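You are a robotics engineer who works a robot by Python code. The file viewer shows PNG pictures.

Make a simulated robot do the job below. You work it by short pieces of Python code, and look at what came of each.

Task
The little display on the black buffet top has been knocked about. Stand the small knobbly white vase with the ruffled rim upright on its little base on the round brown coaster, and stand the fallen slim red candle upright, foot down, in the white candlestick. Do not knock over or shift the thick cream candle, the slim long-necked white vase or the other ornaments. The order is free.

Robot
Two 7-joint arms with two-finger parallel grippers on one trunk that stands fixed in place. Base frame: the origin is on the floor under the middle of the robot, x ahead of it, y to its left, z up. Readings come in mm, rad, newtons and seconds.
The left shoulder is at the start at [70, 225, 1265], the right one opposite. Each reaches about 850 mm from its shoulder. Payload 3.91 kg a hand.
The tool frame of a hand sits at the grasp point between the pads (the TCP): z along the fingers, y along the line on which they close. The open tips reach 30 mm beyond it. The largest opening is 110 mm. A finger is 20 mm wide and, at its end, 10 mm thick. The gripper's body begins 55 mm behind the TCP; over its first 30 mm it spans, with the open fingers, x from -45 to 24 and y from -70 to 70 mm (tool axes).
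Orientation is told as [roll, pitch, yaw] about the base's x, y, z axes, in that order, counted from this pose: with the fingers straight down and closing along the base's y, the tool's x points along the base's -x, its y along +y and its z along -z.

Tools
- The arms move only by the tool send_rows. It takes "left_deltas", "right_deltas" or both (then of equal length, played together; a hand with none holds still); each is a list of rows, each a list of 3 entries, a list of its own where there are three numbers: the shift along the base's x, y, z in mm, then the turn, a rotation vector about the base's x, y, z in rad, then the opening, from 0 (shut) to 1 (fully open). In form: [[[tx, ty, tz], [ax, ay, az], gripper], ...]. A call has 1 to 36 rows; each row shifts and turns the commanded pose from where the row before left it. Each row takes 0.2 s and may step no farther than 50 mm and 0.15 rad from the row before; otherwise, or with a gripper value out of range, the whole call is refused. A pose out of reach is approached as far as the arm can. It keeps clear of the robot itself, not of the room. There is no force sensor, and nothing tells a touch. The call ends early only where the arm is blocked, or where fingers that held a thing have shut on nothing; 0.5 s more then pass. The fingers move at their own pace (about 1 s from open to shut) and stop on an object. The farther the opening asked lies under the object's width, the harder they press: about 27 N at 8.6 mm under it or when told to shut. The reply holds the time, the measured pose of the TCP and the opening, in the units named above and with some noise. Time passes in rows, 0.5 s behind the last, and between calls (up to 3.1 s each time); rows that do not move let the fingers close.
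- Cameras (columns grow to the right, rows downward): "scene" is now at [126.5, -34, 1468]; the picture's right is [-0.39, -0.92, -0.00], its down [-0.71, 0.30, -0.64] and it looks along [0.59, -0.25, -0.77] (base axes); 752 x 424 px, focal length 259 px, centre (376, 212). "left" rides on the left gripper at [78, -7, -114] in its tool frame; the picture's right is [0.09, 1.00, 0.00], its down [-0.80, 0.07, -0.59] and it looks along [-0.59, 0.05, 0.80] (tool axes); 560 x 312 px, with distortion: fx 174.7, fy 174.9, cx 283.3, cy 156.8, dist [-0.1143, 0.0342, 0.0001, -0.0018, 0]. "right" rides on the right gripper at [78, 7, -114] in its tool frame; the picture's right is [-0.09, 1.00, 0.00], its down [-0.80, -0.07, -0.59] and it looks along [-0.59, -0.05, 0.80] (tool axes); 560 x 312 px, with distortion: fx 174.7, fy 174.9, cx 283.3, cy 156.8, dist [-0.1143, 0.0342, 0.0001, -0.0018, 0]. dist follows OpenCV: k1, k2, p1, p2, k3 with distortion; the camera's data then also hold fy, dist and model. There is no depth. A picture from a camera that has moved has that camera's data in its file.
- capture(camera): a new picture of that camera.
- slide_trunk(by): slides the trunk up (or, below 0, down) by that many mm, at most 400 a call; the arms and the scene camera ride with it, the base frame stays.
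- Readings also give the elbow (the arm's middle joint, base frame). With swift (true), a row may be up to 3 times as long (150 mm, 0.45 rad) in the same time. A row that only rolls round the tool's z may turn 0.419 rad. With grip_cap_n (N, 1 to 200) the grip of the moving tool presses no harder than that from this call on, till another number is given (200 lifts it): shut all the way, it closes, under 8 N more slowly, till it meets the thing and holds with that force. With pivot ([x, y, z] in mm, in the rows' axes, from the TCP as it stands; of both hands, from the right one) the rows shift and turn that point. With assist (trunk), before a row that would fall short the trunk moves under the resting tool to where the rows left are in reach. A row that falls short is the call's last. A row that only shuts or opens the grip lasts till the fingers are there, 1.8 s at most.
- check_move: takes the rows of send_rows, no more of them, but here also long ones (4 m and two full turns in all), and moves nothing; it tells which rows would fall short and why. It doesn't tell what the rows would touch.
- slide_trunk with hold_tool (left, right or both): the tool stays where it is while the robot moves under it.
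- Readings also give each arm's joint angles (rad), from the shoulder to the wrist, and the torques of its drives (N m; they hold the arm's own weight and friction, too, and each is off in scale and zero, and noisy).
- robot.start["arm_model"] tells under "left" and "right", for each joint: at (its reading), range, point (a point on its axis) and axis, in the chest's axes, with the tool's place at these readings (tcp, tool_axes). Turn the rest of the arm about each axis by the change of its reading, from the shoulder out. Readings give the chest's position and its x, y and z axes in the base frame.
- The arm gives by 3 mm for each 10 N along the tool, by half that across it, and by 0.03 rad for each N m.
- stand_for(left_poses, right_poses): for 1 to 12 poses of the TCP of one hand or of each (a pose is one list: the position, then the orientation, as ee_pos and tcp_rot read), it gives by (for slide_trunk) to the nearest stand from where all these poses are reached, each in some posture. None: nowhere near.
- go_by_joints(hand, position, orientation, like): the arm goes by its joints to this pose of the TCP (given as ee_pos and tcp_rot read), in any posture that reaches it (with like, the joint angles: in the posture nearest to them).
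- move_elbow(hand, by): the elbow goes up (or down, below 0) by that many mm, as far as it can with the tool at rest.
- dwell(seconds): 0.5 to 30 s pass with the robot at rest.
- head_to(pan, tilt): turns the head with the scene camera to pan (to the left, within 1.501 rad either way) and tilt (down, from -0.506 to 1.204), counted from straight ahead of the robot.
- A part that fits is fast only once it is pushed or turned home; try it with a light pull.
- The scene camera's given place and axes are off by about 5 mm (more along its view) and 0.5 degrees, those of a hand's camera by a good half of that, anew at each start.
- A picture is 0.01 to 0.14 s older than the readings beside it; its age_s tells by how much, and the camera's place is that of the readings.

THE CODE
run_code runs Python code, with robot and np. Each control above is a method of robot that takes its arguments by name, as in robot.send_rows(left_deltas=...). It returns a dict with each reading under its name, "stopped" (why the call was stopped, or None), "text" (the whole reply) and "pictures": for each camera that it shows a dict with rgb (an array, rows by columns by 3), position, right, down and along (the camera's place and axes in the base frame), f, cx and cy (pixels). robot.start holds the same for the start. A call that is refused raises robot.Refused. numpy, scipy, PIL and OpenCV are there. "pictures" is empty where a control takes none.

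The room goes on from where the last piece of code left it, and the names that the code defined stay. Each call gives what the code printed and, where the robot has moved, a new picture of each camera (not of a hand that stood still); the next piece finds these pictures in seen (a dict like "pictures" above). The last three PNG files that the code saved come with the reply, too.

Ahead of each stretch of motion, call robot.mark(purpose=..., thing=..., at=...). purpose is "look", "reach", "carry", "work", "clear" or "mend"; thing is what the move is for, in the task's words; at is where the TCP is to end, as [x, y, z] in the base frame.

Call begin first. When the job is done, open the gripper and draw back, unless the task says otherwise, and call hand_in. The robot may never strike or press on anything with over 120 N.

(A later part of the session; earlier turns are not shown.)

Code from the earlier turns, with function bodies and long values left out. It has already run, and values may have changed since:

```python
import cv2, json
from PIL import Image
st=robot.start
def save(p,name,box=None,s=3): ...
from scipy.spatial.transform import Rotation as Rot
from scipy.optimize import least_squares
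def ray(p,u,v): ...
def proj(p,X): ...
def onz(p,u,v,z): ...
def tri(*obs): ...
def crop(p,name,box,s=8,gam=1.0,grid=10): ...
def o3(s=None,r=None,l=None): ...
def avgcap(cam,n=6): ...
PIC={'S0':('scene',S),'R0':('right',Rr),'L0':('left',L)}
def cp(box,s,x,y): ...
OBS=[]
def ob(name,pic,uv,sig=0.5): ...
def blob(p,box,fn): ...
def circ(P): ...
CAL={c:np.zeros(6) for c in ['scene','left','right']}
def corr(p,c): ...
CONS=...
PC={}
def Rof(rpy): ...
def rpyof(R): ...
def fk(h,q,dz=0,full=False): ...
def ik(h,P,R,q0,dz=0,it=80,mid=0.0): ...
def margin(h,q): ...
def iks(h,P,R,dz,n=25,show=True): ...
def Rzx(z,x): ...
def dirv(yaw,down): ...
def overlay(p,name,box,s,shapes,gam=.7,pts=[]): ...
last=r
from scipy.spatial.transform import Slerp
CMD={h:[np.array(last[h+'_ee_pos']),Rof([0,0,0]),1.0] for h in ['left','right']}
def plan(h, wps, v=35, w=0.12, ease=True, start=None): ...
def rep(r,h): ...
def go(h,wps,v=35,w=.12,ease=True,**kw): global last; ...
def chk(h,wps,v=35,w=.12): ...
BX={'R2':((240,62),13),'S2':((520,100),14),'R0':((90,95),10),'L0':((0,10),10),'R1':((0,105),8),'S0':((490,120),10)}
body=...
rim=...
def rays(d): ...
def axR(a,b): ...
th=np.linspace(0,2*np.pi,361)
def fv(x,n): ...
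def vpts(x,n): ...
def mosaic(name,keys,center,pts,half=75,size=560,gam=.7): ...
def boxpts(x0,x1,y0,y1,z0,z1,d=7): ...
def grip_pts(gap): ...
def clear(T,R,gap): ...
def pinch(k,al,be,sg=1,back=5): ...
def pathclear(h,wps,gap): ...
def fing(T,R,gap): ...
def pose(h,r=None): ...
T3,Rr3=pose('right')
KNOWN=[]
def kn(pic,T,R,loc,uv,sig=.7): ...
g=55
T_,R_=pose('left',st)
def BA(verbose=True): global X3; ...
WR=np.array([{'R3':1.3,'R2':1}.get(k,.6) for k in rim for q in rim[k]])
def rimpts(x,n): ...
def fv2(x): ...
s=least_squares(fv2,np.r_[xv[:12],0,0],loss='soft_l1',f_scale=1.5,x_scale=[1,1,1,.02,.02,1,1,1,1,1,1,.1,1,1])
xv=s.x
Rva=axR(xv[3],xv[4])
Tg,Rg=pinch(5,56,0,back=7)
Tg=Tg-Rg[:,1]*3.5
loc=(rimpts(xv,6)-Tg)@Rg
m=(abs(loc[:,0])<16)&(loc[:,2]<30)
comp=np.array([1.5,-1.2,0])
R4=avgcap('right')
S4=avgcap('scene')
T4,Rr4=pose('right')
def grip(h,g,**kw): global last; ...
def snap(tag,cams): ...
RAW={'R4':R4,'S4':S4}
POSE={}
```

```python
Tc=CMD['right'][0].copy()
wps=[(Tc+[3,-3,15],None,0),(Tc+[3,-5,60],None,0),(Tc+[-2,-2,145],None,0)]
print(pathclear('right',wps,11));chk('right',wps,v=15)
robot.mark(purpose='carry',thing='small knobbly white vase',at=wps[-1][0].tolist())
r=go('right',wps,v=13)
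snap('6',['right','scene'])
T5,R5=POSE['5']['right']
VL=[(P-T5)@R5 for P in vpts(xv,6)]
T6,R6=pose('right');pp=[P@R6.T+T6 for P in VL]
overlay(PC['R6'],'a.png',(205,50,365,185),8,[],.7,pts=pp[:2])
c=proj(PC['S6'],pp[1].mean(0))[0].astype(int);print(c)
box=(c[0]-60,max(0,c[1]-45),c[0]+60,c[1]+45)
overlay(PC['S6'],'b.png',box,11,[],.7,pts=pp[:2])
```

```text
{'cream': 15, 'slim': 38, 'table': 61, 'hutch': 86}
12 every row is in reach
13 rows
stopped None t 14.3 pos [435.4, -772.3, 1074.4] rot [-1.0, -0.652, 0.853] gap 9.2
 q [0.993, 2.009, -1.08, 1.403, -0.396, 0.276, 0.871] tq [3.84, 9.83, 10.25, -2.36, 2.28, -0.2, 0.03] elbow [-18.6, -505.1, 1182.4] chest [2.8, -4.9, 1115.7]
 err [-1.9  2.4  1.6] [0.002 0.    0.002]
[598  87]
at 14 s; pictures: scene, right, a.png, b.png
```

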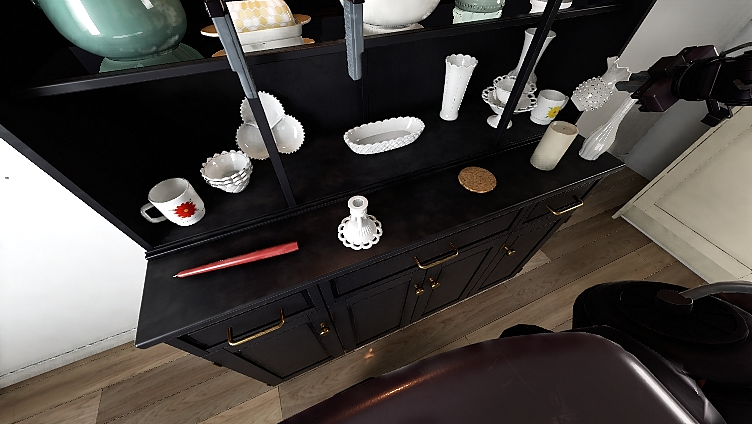

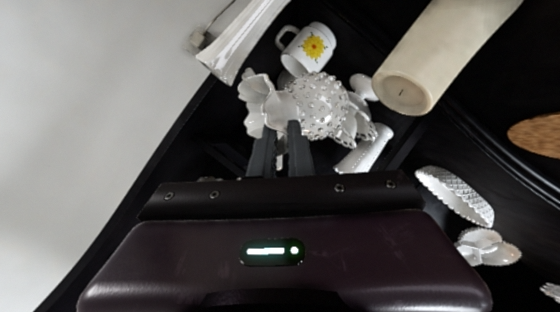

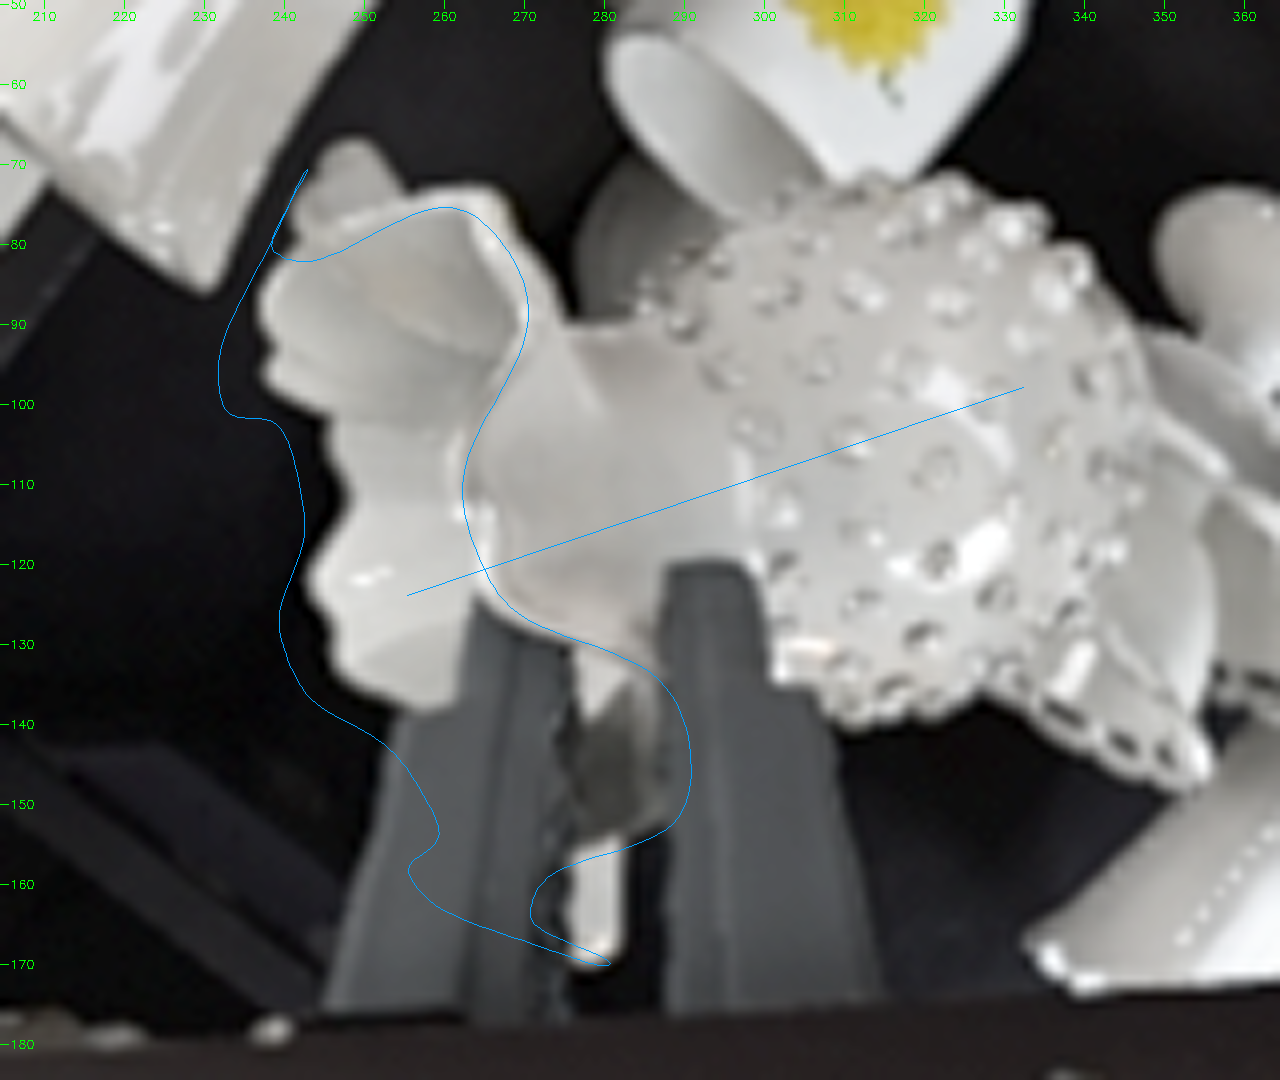

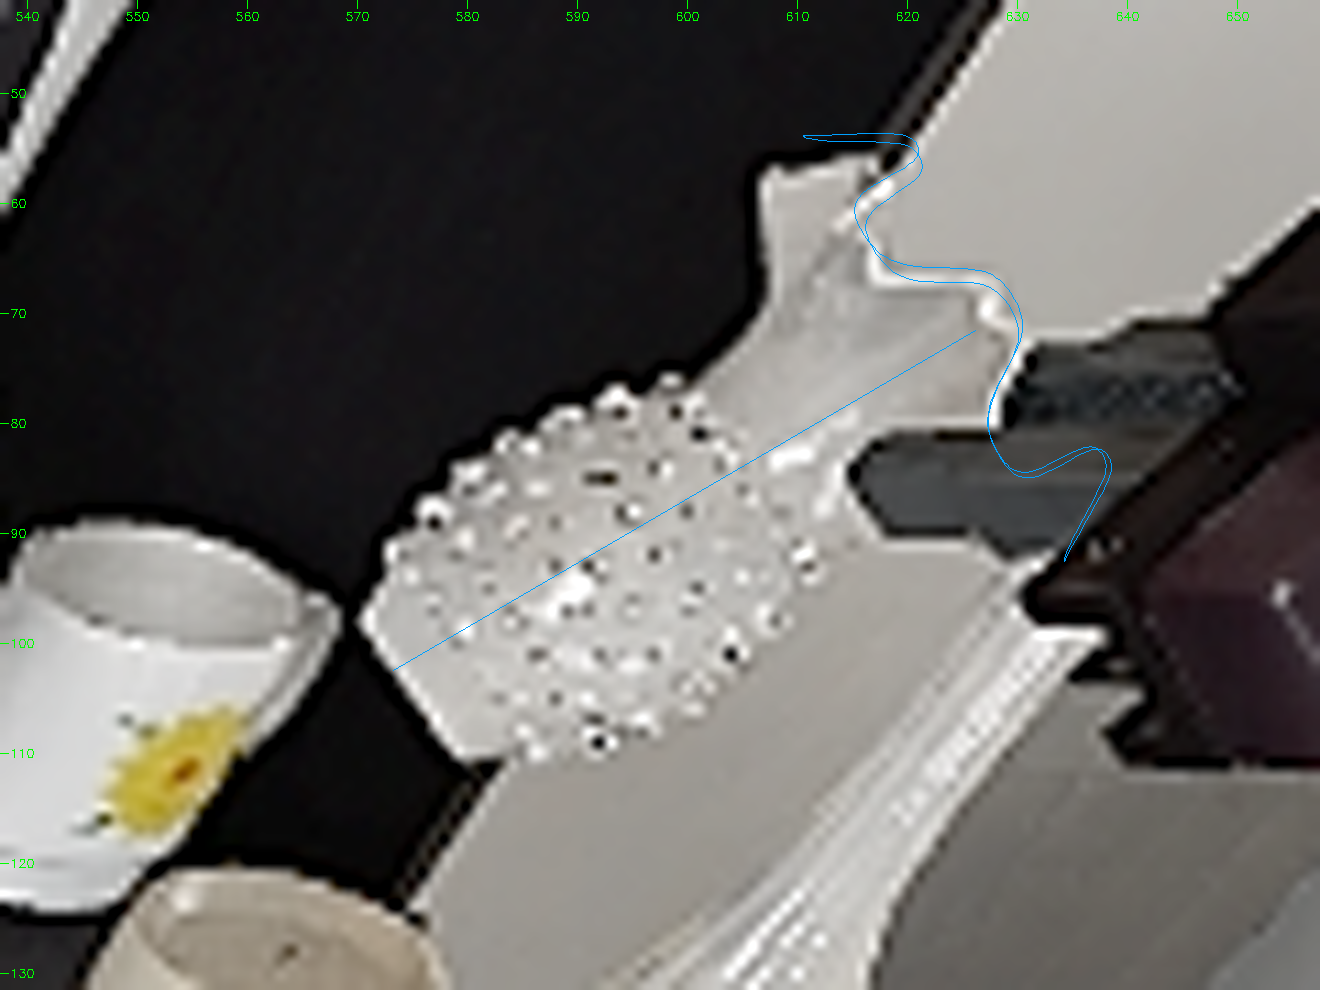

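```python
BX['R6']=((205,50),8);BX['S6']=(box[:2],11)
rim6={'R6':[(350,145),(400,200),(470,192),(520,300),(500,375),(455,460),(480,550),(510,610),(570,635),(650,700),(660,790),(600,835),(262,305),(268,372),(330,420),(350,495),(308,580),(340,675),(420,705),(600,960)],
'S6':[(765,170),(870,162),(880,190),(848,220),(880,275),(980,285),(1015,345),(995,420)]}
body6={'R6':[(645,300),(715,235),(790,190),(880,175),(955,177),(1040,210),(1085,255),(1140,340),(990,690),(930,715),(860,725),(820,712)],
'S6':[(672,378),(615,388),(565,410),(505,437),(458,468),(420,503),(388,548),(535,757),(600,752),(650,733),(700,712),(745,665),(780,625),(820,575),(850,545)]}
base6={'S6':[(362,622),(465,759)]}
# vase-frame shape
x0=xv.copy();x0[:5]=0;RIM0=rimpts(x0,6)
def vfit(c0,R0_,rimd,bodyd,based,shape0,wt={},free=True):
    BRs,RRs,BAs=rays(bodyd),rays(rimd),rays(based)
    w1=np.array([wt.get(k,1) for k in bodyd for q in bodyd[k]]);w2=np.array([wt.get(k,1) for k in rimd for q in rimd[k]])
    def f(x):
        c=c0+x[:3];R=Rot.from_rotvec(x[3:6]).as_matrix()@R0_;ra,rc,hb,rb=x[6:10];s=np.array([ra,ra,rc]);res=[]
        for (o,d),w in zip(BRs,w1):
            oo=R.T@(o-c)/s;dd=R.T@d/s;dd/=np.linalg.norm(dd);res.append((np.linalg.norm(np.cross(oo,dd))-1)*ra*w)
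        P=RIM0@R.T+c
        for (o,d),w in zip(RRs,w2): res.append(np.linalg.norm(np.cross(P-o,d),axis=1).min()*w*.8)
        P=np.c_[rb*np.cos(th),rb*np.sin(th),-hb+0*th]@R.T+c
        for o,d in BAs: res.append(np.linalg.norm(np.cross(P-o,d),axis=1).min())
        return np.r_[res,(x[6:10]-shape0)/(np.array([1,1,5,5]) if free else .1)]
    s=least_squares(f,np.r_[np.zeros(6),shape0],loss='soft_l1',f_scale=1.5,x_scale=[1,1,1,.02,.02,.02,1,1,1,1])
    return c0+s.x[:3],Rot.from_rotvec(s.x[3:6]).as_matrix()@R0_,s.x[6:],s
def vshape(c,R,sh):
    ra,rc,hb,rb=sh
    return [P@R.T+c for P in [RIM0,np.array([[0,0,-hb],[0,0,64]]),np.c_[rb*np.cos(th),rb*np.sin(th),-hb+0*th],np.c_[ra*np.cos(th),ra*np.sin(th),0*th]]]
c6,Rv6,shp,s=vfit(R6@R5.T@(xv[:3]-T5)+T6,R6@R5.T@Rva,rim6,body6,base6,np.array([38,43,45,20.]),{'S6':.7})
print(c6,Rv6[:,2],shp,s.cost,s.x[:6])
b=[ray(PC['S6'],*cp(*BX['S6'],*q))[1] for q in base6['S6']];dist=np.linalg.norm(c6-Rv6[:,2]*44-PC['S6']['position']);e=(b[1]-b[0])*dist
print('base width',np.linalg.norm(e),'angle to axis',np.degrees(np.arccos(e@Rv6[:,2]/np.linalg.norm(e))),'base centre in vase frame',(PC['S6']['position']+(b[0]+b[1])/2*dist-c6)@Rv6)
cl,Rl=R6.T@(c6-T6),R6.T@Rv6;print('in tool',cl,Rl[:,2])
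mosaic('a.png',['R6','S6'],c6+Rv6[:,2]*15,vshape(c6,Rv6,shp),half=75,size=800)
def upright(Rtool,al,yaw=None):
    a=Rtool@al;ax=np.cross(a,[0,0,1]);R=Rot.from_rotvec(ax/np.linalg.norm(ax)*np.arccos(a[2])).as_matrix()@Rtool
    if yaw is not None: R=Rot.from_euler('z',np.radians(yaw)-np.arctan2(R[1,2],R[0,2])).as_matrix()@R
    return R
CO=X3['coaster'].copy();bl_=cl-Rl[:,2]*shp[2]
for yaw in [None,-30,-15,0]:
    Rp=upright(CMD['right'][1],Rl[:,2],yaw);Tp=CO-Rp@bl_
    q,e=ik('right',Tp,Rp,last['right_joint angles'],-150,mid=.1)
    print(yaw,Tp,Rp[:,2],Rp[:,0],clear(Tp,Rp,30),q,e)
    chk('right',[(Tp+[0,0,40],Rp,0),(Tp,Rp,0),(Tp-Rp[:,2]*110,Rp,.3)])
```

```text
[ 499.356 -774.36  1017.165] [-0.328 -0.523  0.786] [36.899 42.695 37.703 20.895] 21.638794886892857 [-4.14   5.144 -3.264  0.068  0.066  0.054]
base width 39.878795584610096 angle to axis 88.28367691073306 base centre in vase frame [ -0.647  -0.114 -37.619]
in tool [ 2.526 32.207 79.541] [ 0.008 -0.89  -0.456]
None [ 452.755 -450.954  940.978] [ 0.686 -0.567 -0.456] [-0.634 -0.773  0.008] {'cream': 199, 'slim': 362, 'table': 69, 'hutch': 71} [ 0.75   1.677 -0.862  2.327 -1.053 -1.075  1.126] 8.23276974950346e-05
16 right hand would fall short: row 15, 16 (row 15: joint 4, 5 at its end (1 is at the shoulder); short by 31.0 mm and 0.0 rad; the last pose is in reach with the trunk moved by 150.0 mm; with assist the robot looks for a place from which the rows are in reach)
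-30 [ 447.029 -458.374  940.978] [ 0.771 -0.445 -0.456] [-0.496 -0.868  0.008] {'cream': 196, 'slim': 359, 'table': 69, 'hutch': 75} [ 0.75   1.949 -1.075  2.376 -0.374 -0.869  0.622] 4.9312409179283324e-06
16 right hand would fall short: row 14, 15, 16 (row 14: joint 4 at its end (1 is at the shoulder); short by 8.0 mm and 0.0 rad; the last pose is in reach with the trunk moved by 150.0 mm; with assist the robot looks for a place from which the rows are in reach)
-15 [ 440.748 -471.621  940.978] [ 0.859 -0.23  -0.456] [-0.255 -0.967  0.008] {'cream': 191, 'slim': 317, 'table': 69, 'hutch': 80} [ 0.779  2.116 -1.279  2.329  0.017 -0.469  0.263] 1.7872360044768052e-06
15 right hand would fall short: row 14, 15 (row 14: joint 4 at its end (1 is at the shoulder); short by 27.0 mm and 0.0 rad; the last pose is in reach with the trunk moved by 100.0 mm; with assist the robot looks for a place from which the rows are in reach)
0 [ 438.11  -486.041  940.978] [ 0.89   0.    -0.456] [ 0.004 -1.     0.008] {'cream': 154, 'slim': 273, 'table': 70, 'hutch': 84} [ 0.781  2.163 -1.351  2.198  0.132 -0.062  0.106] 1.0393918388864109e-06
15 right hand would fall short: row 15 (row 15: joint 2 at its end (1 is at the shoulder); short by 8.0 mm and 0.0 rad; another posture of the arm reaches the last pose; with assist the robot looks for a place from which the rows are in reach)
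at 14 s; pictures: scene, a.png
```

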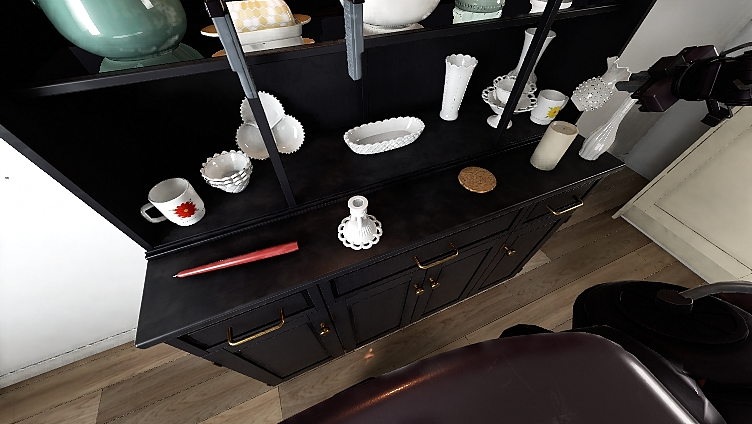

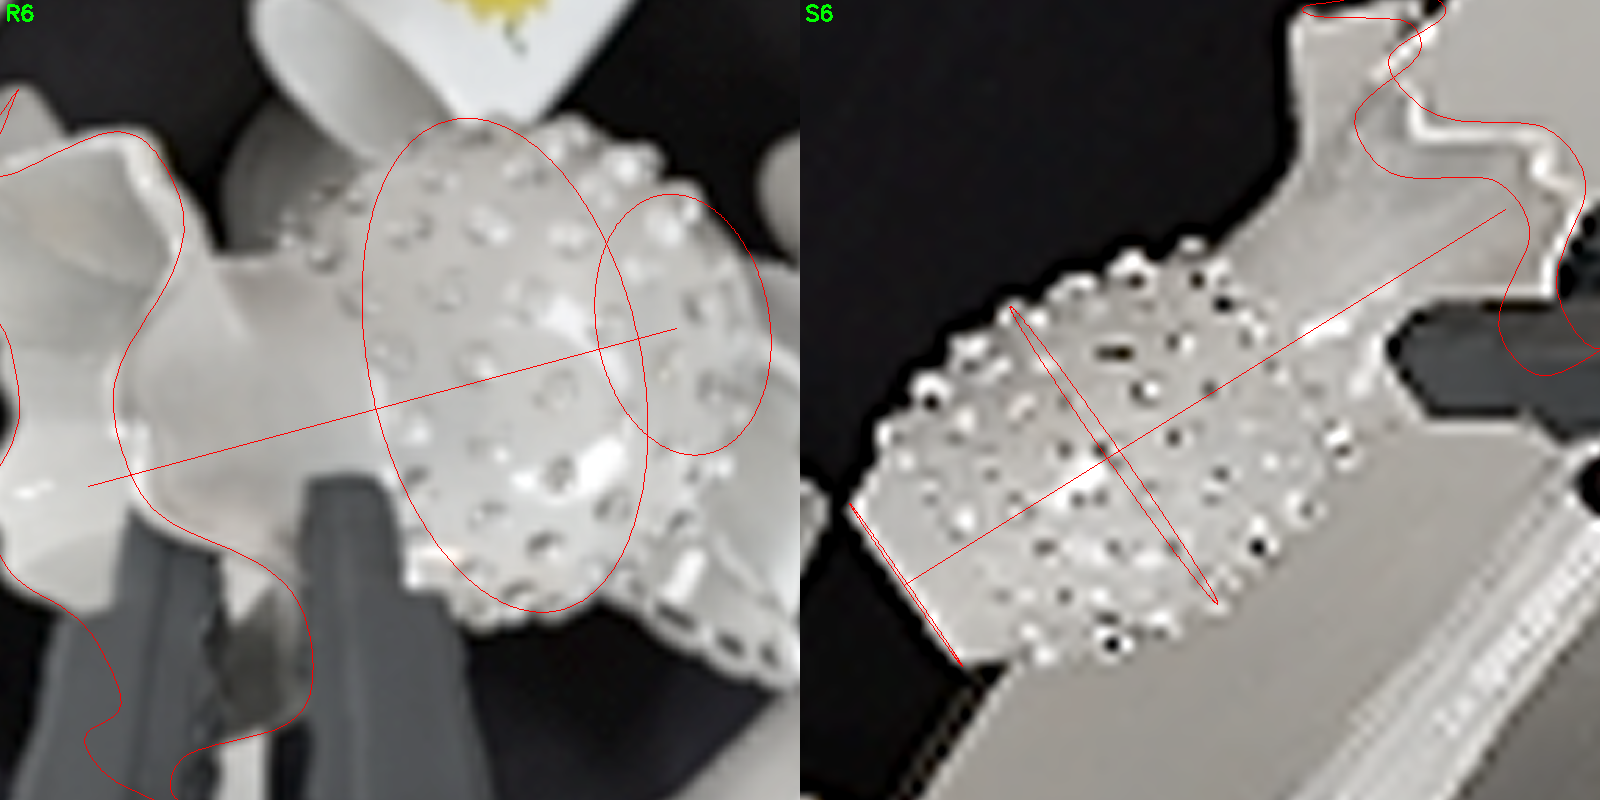

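```python
Rp=upright(CMD['right'][1],Rl[:,2],15);Tp=CO-Rp@bl_
def mixR(A,B,t): return Slerp([0,1],Rot.from_matrix([A,B]))(t).as_matrix()
wps=[([428,-625,1078],mixR(CMD['right'][1],Rp,.5),0),(Tp+[-3,-8,65],Rp,0),(Tp+[1.5,-1,22],Rp,0)]
print(Tp,pathclear('right',wps,11))
rows,_=plan('right',wps,22,.1);p,R=CMD['right'][0].copy(),CMD['right'][1]
for d,w,g in rows:
    p=p+d;R=Rot.from_rotvec(w).as_matrix()@R;V=np.vstack(vshape(p+R@cl,R@Rl,shp));print((p+R@cl).round(),V[:,0].max().round(),V[:,2].min().round())
chk('right',wps+[(Tp,Rp,0),(Tp-Rp[:,2]*110,Rp,.3)])
```

```text
[ 439.294 -500.653  940.978] {'cream': 97, 'slim': 72, 'table': 98, 'hutch': 84}
[ 500. -767. 1016.] 535.0 974.0
[ 498. -747. 1018.] 533.0 975.0
[ 496. -723. 1019.] 532.0 976.0
[ 494. -700. 1019.] 531.0 976.0
[ 492. -678. 1019.] 532.0 976.0
[ 491. -656. 1019.] 533.0 976.0
[ 490. -635. 1019.] 535.0 976.0
[ 489. -614. 1018.] 536.0 975.0
[ 489. -591. 1013.] 537.0 971.0
[ 489. -568. 1004.] 539.0 963.0
[ 489. -545.  992.] 540.0 951.0
[ 490. -525.  977.] 541.0 937.0
[ 490. -509.  961.] 542.0 922.0
[ 491. -498.  944.] 543.0 906.0
[ 493. -493.  926.] 545.0 889.0
[ 495. -490.  907.] 547.0 870.0
[ 496. -490.  898.] 548.0 860.0
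17 every row is in reach
at 14 s; pictures: scene
```

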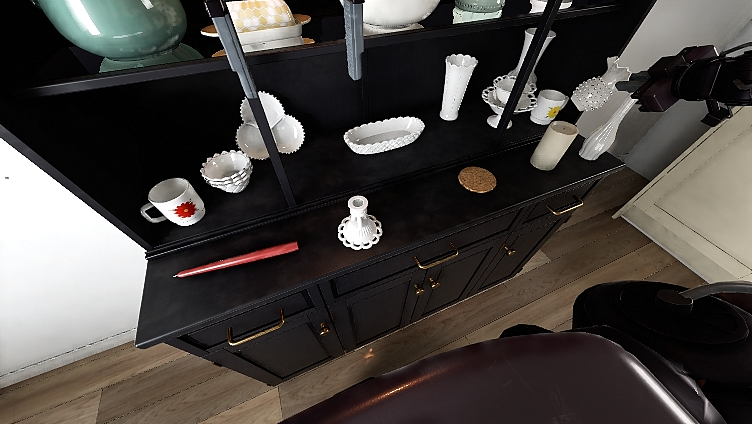

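```python
wps[-1]=(Tp+[0,-1,20],Rp,0)
robot.mark(purpose='carry',thing='small knobbly white vase',at=Tp.tolist())
r=go('right',wps,v=22,w=.1)
snap('7',['right','scene','left'])
T7,R7=pose('right')
mosaic('a.png',['R7','S7','L7'],T7+R7@cl+[0,0,5],vshape(T7+R7@cl,R7@Rl,shp)+[np.c_[49.5*np.cos(th),49.5*np.sin(th),0*th]+CO],half=85,size=640)
crop(RAW['R7'],'b.png',(205,50,365,185),8,.7)
```

```text
17 rows
stopped None t 18.2 pos [437.1, -499.4, 962.9] rot [-1.096, 0.006, 1.837] gap 9.2
 q [0.915, 2.166, -1.367, 2.056, 0.026, 0.33, -0.01] tq [2.85, 8.13, 8.82, -0.73, 2.16, -0.03, 0.07] elbow [-46.5, -484.5, 1211.0] chest [2.6, -4.2, 1115.7]
 err [-2.2  2.3  1.9] [0.002 0.001 0.   ]
at 18 s; pictures: scene, right, a.png, b.png
```

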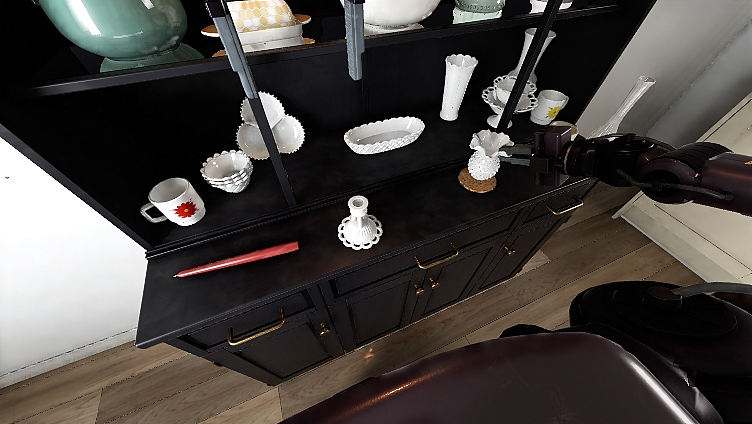

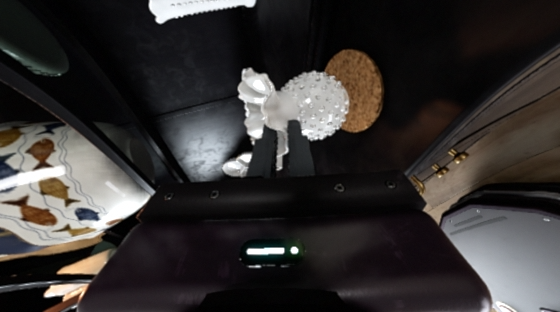

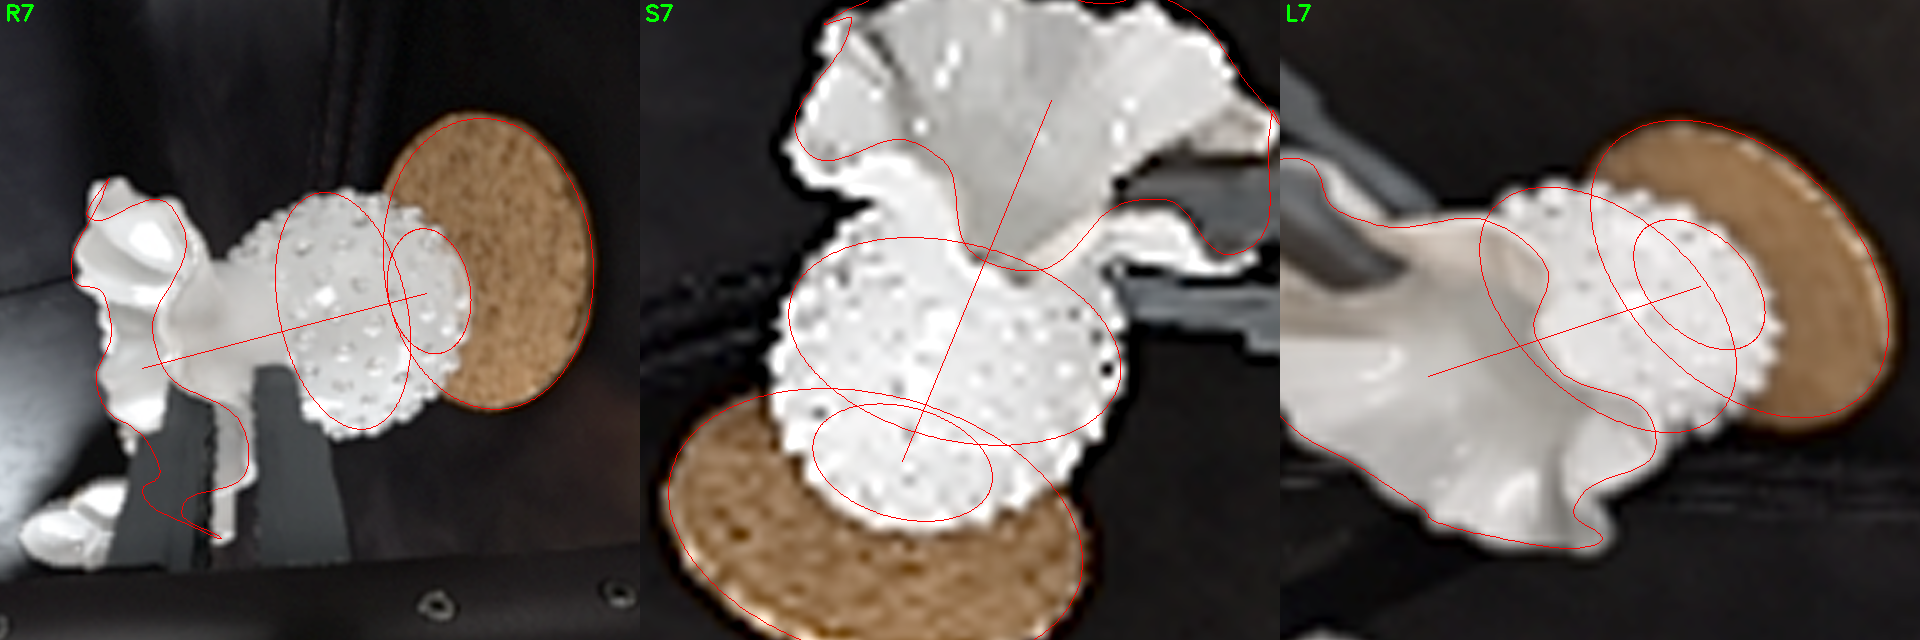

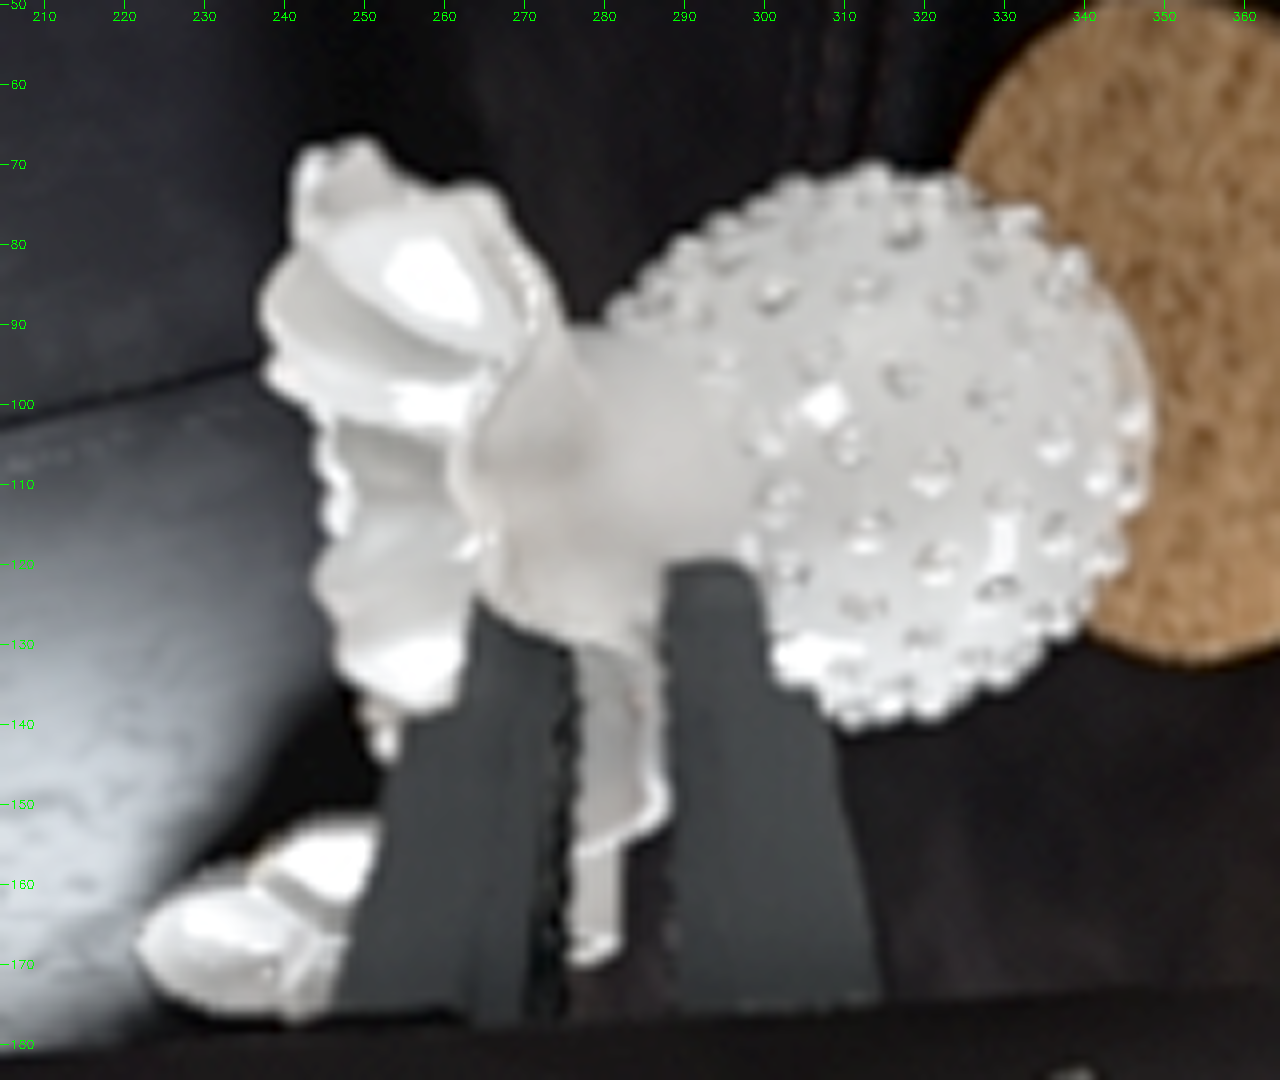

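```python
print(proj(PC['S7'],T7+R7@cl),proj(PC['L7'],T7+R7@cl))
crop(RAW['S7'],'a.png',(448,118,528,200),13,.9)
crop(RAW['L7'],'b.png',(40,55,170,135),11,.9)
crop(RAW['R7'],'c.png',(310,40,400,140),11,.6)
```

```text
[[483.983 162.118]] [[120.647  87.704]]
at 18 s; pictures: a.png, b.png, c.png
```

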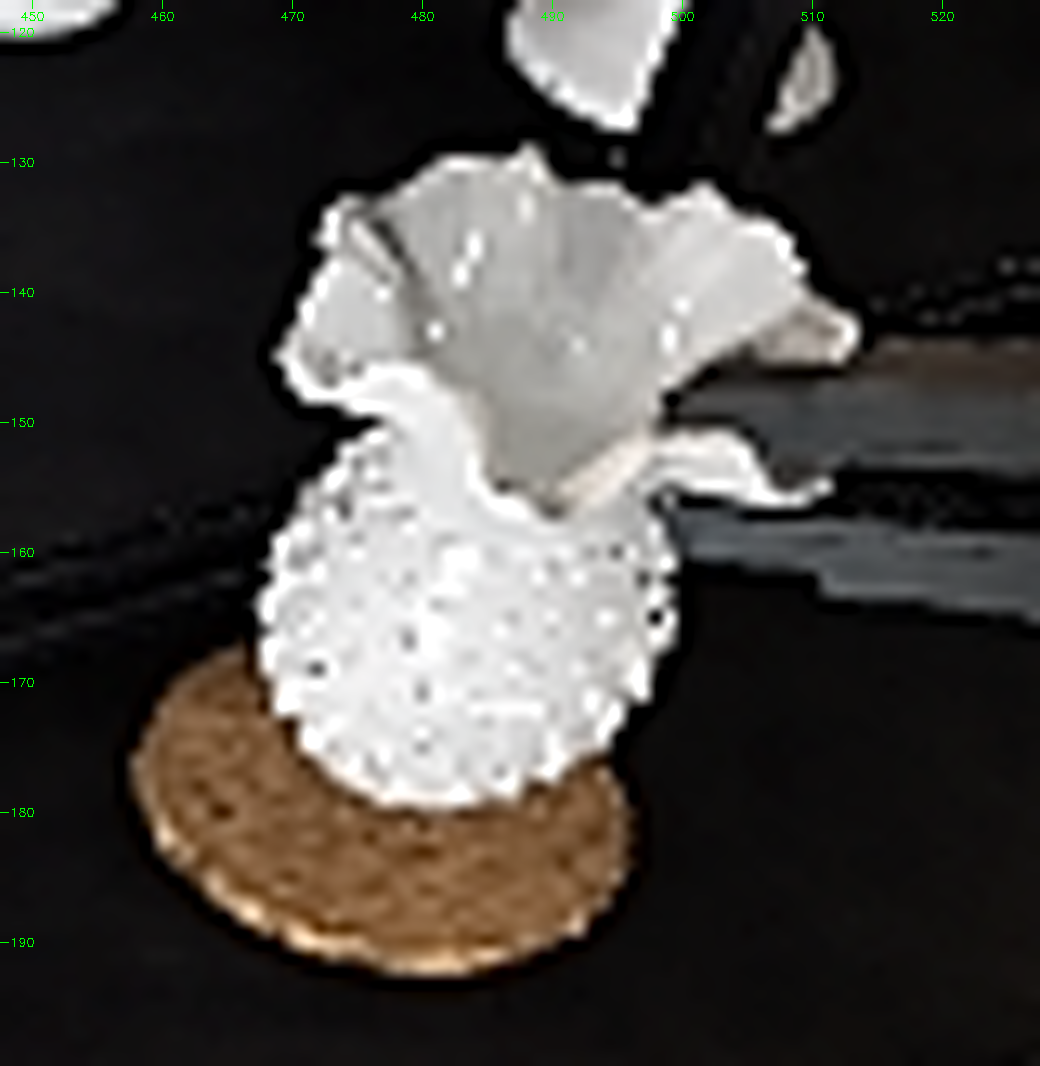

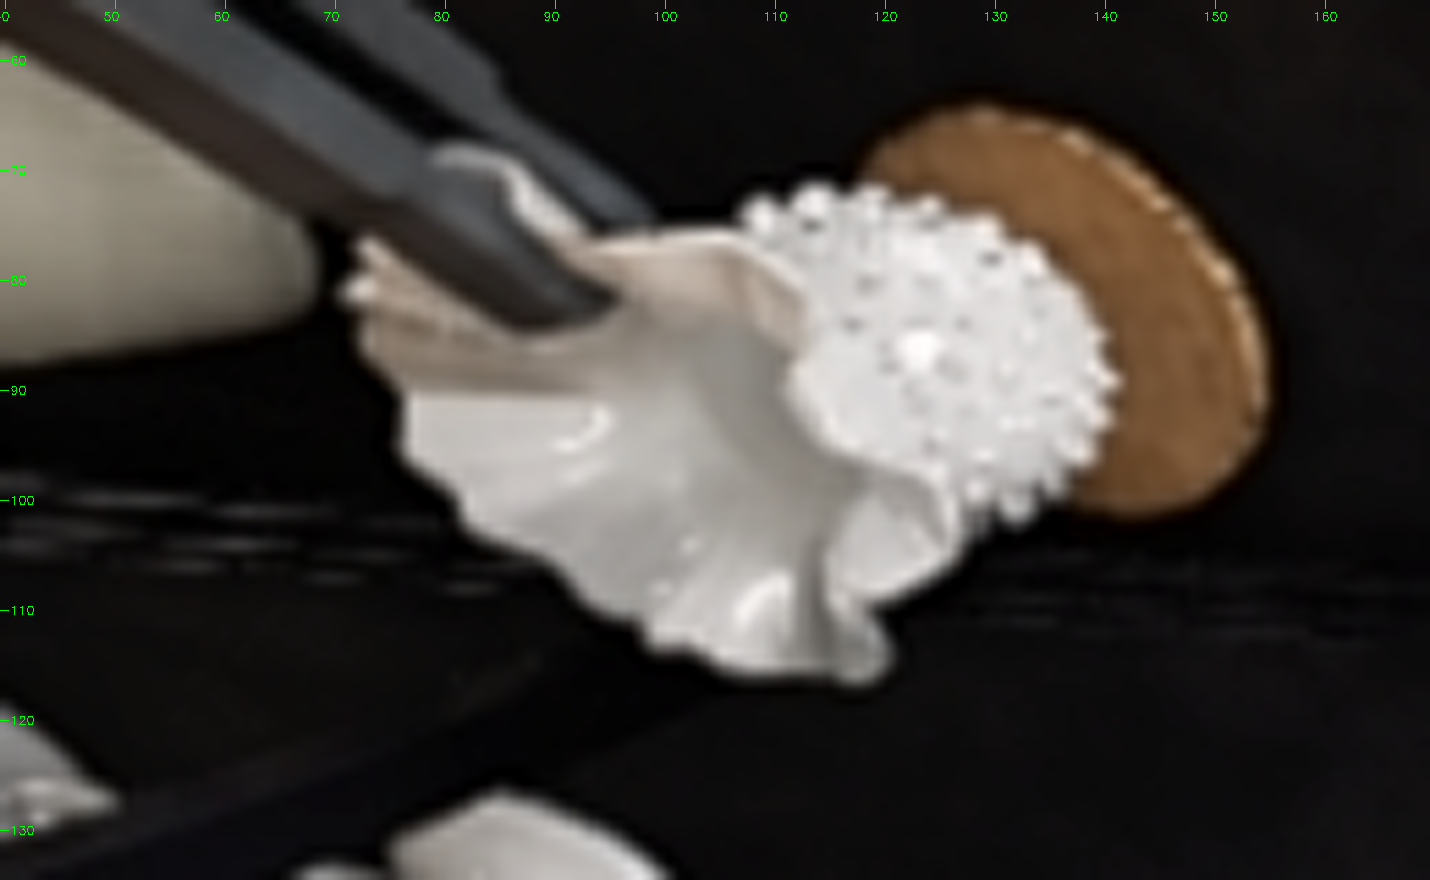

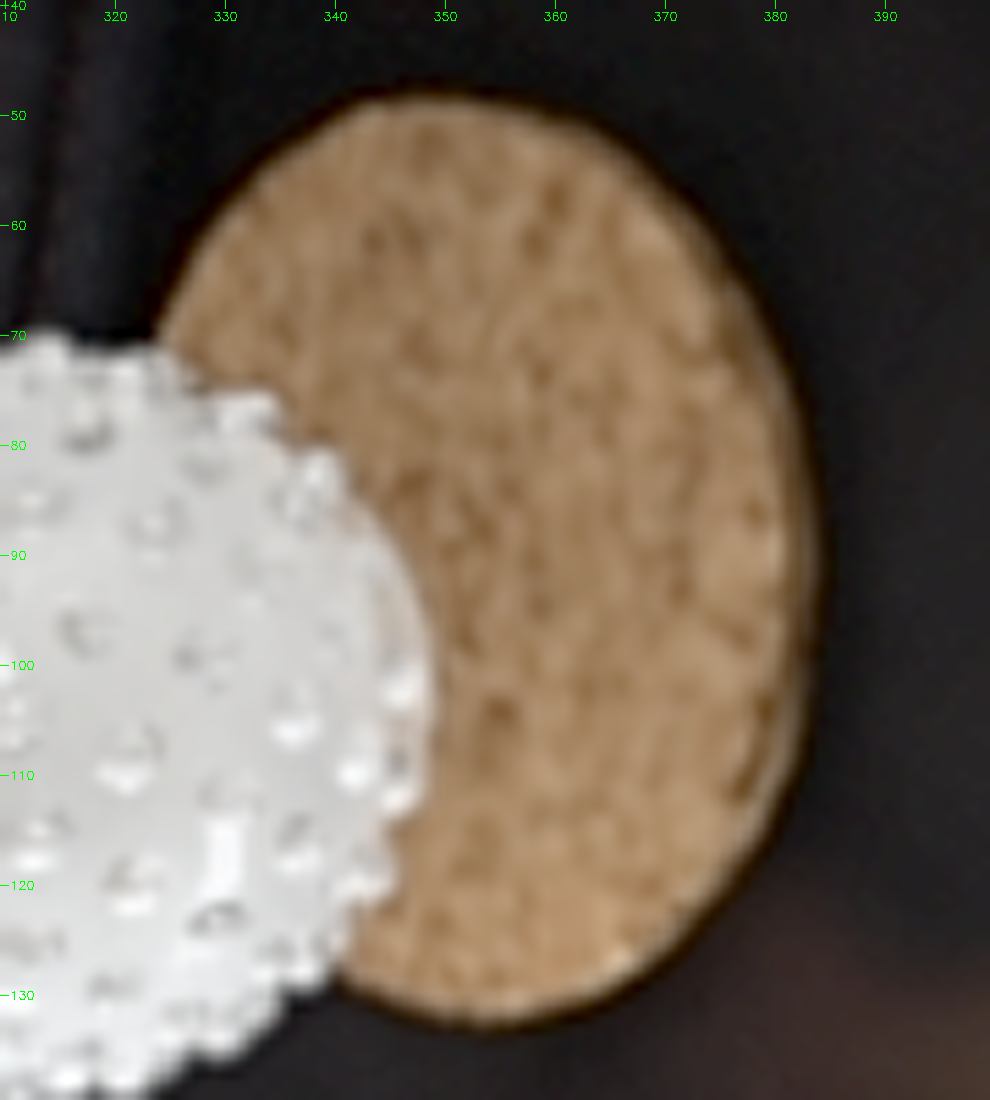

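```python
BX.update(S7=((448,118),13),L7=((40,55),11),R7=((205,50),8))
rim7={'R7':rim6['R6'],'S7':[(340,205),(300,320),(283,357),(320,395),(400,370),(465,400),(485,480),(550,512),(620,460),(720,435),(775,495),(825,487),(850,330),(780,235),(705,190),(610,188),(530,155),(450,160)],
'L7':[(440,155),(500,170),(590,245),(730,238),(805,300),(795,380),(830,450),(925,480),(955,540),(870,610),(885,660),(750,672),(650,635),(470,520),(405,450),(350,290),(365,245)]}
body7={'R7':body6['R6']+[(1140,500),(1120,565),(1075,630),(615,305),(680,245)],'S7':[(350,438),(305,492),(272,550),(258,610),(272,705),(305,752),(380,800),(440,807),(510,797),(555,778),(607,745),(648,690),(673,620),(665,535)],
'L7':[(755,197),(815,185),(875,187),(935,200),(995,220),(1045,258),(1100,335),(1120,380),(1095,455),(1060,495),(1020,517)]}
base7={'R7':[(1110,290),(1140,340),(1153,410)]}
c7,Rv7,shp7,s=vfit(T7+R7@cl,R7@Rl,rim7,body7,base7,shp,{'S7':.8,'L7':.8},free=False)
print(c7,Rv7[:,2],shp7,s.x[:6],s.cost,'base',c7-Rv7[:,2]*shp[2])
top=[ray(PC['R7'],*cp((310,40),11,*q)) for q in [(160,335),(210,235),(290,145),(370,98),(700,250),(765,420),(785,570),(762,770),(680,915),(500,1020),(380,1000)]]
top+=[ray(PC['S7'],*cp(*BX['S7'],*q)) for q in [(235,648),(165,695),(133,765),(200,865),(320,930),(450,955),(580,915),(630,830)]]
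top+=[ray(PC['L7'],*cp(*BX['L7'],*q)) for q in [(865,175),(910,125),(980,107),(1100,170),(1200,270),(1252,400),(1205,495),(1130,517)]]
def fc(x):
    return [np.linalg.norm((o+d*(x[2]-o[2])/d[2])[:2]-x[:2])-x[3] for o,d in top]
s=least_squares(fc,[494,-489,839,50]);print(s.x,s.fun.round(1));CO2=s.x[:3]
```

```text
[ 491.286 -486.1    896.117] [ 0.007 -0.013  1.   ] [36.988 42.727 37.693 20.886] [-0.628  1.377 -1.792  0.011  0.006  0.004] 41.41385029662726 base [ 491.005 -485.624  858.418]
[ 495.954 -490.336  841.026   49.784] [ 0.4 -0.1  0.1  0.7  0.9  0.  -0.   0.7  0.6  1.6  2.1 -2.8 -1.6  2.2  1.3  0.6  1.4 -0.2 -0.5 -1.  -0.5  0.9 -4.2 -4.1 -0.3  0.5  1.6]
at 18 s; pictures: none, as the robot has not moved
```

```python
tgt=CMD['right'][0]+[2.5,-3.5,-19.5]
robot.mark(purpose='carry',thing='small knobbly white vase',at=tgt.tolist())
r=go('right',[(tgt,None,0)],v=5)
snap('8',['right','scene','left'])
a=crop(RAW['R7'],None,(225,45,395,175),5,.7);b=crop(RAW['R8'],None,(225,45,395,175),5,.7);Image.fromarray(np.hstack([a,b])).save('a.png')
def shift(A,B,box):
    a,b=[cv2.cvtColor(p['rgb'],cv2.COLOR_RGB2GRAY).astype(np.float32) for p in (A,B)]
    M=np.array([[1,0,box[0]],[0,1,box[1]]],np.float32)
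    cc,M=cv2.findTransformECC(a[box[1]:box[3],box[0]:box[2]].copy(),b,M,cv2.MOTION_TRANSLATION,(3,100,1e-5),None,1)
    return round(cc,3),M[:,2]-box[:2]
print(shift(RAW['R7'],RAW['R8'],(300,78,340,132)),shift(RAW['R7'],RAW['R8'],(234,64,275,100)))
```

```text
6 rows
stopped None t 19.5 pos [439.5, -503.4, 942.9] rot [-1.1, 0.004, 1.839] gap 9.2
 q [0.906, 2.122, -1.414, 2.021, 0.068, 0.325, -0.037] tq [2.46, 7.07, 7.29, -1.06, 1.6, -0.17, -0.08] elbow [-38.8, -490.8, 1204.3] chest [2.3, -1.8, 1114.6]
 err [-2.3  1.8  1.4] [ 0.005 -0.002  0.002]
(0.942, array([-0.163,  0.071])) (0.87, array([-1.913, -0.637]))
at 20 s; pictures: scene, right, a.png
```

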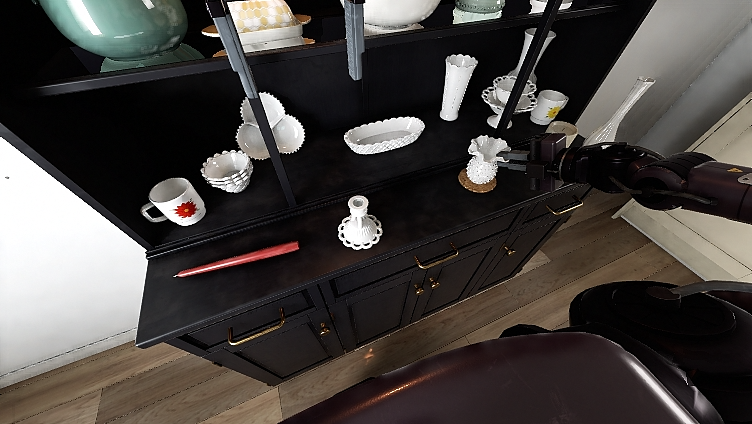

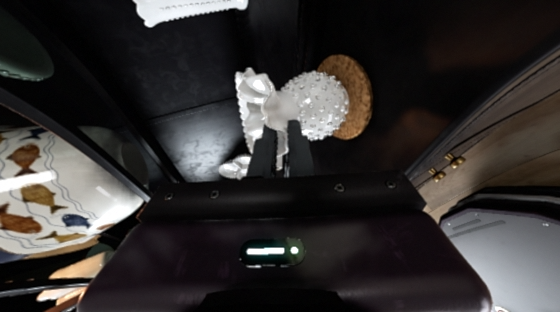

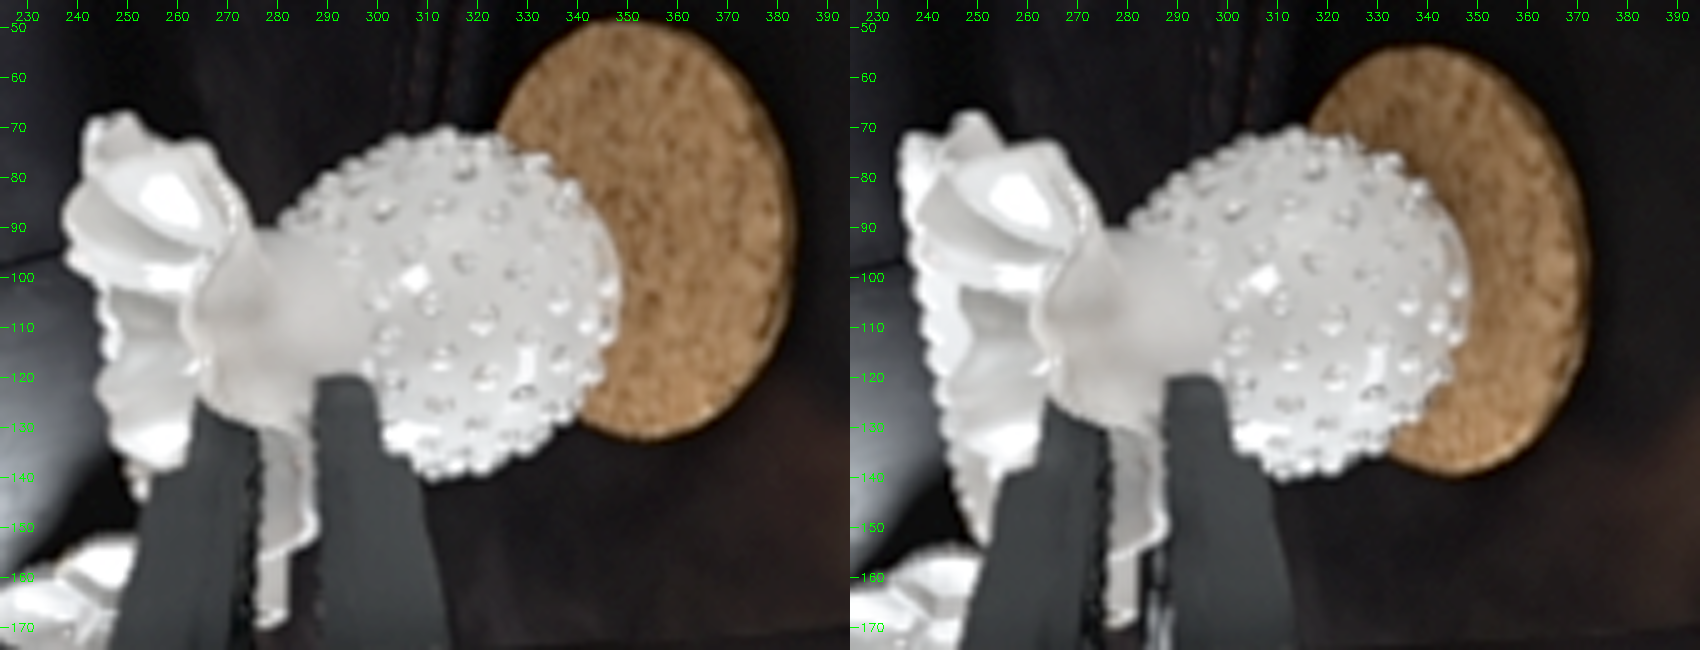

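```python
robot.mark(purpose='clear',thing='small knobbly white vase',at=(CMD['right'][0]-Rp[:,2]*110).tolist())
rows=[[[0,0,-.7],[0,0,0],.06],[[0,0,0],[0,0,0],.12],[[0,0,0],[0,0,0],.18],[[0,0,0],[0,0,0],.26]]
r=robot.send_rows(right_deltas=rows);last=r;CMD['right'][0]=CMD['right'][0]+[0,0,-.7];CMD['right'][2]=.26;rep(r,'right')
snap('9',['right','scene','left'])
a=crop(RAW['R8'],None,(225,45,395,175),5,.7);b=crop(RAW['R9'],None,(225,45,395,175),5,.7);Image.fromarray(np.hstack([a,b])).save('a.png')
a=crop(RAW['S8'],None,(448,118,528,200),9,.9);b=crop(RAW['S9'],None,(448,118,528,200),9,.9);Image.fromarray(np.hstack([a,b])).save('b.png')
print(shift(RAW['R8'],RAW['R9'],(300,78,340,115)))
```

```text
stopped None t 20.9 pos [439.3, -503.5, 940.6] rot [-1.098, 0.004, 1.838] gap 28.3
 q [0.904, 2.117, -1.414, 2.016, 0.066, 0.326, -0.04] tq [2.22, 7.6, 7.81, -0.37, 1.74, -0.03, 0.06] elbow [-37.0, -493.5, 1201.5] chest [2.7, -2.1, 1114.5]
 err [-2.5  1.7 -0.2] [ 0.004 -0.     0.001]
(0.835, array([-1.898,  1.279]))
at 21 s; pictures: scene, right, a.png, b.png
```

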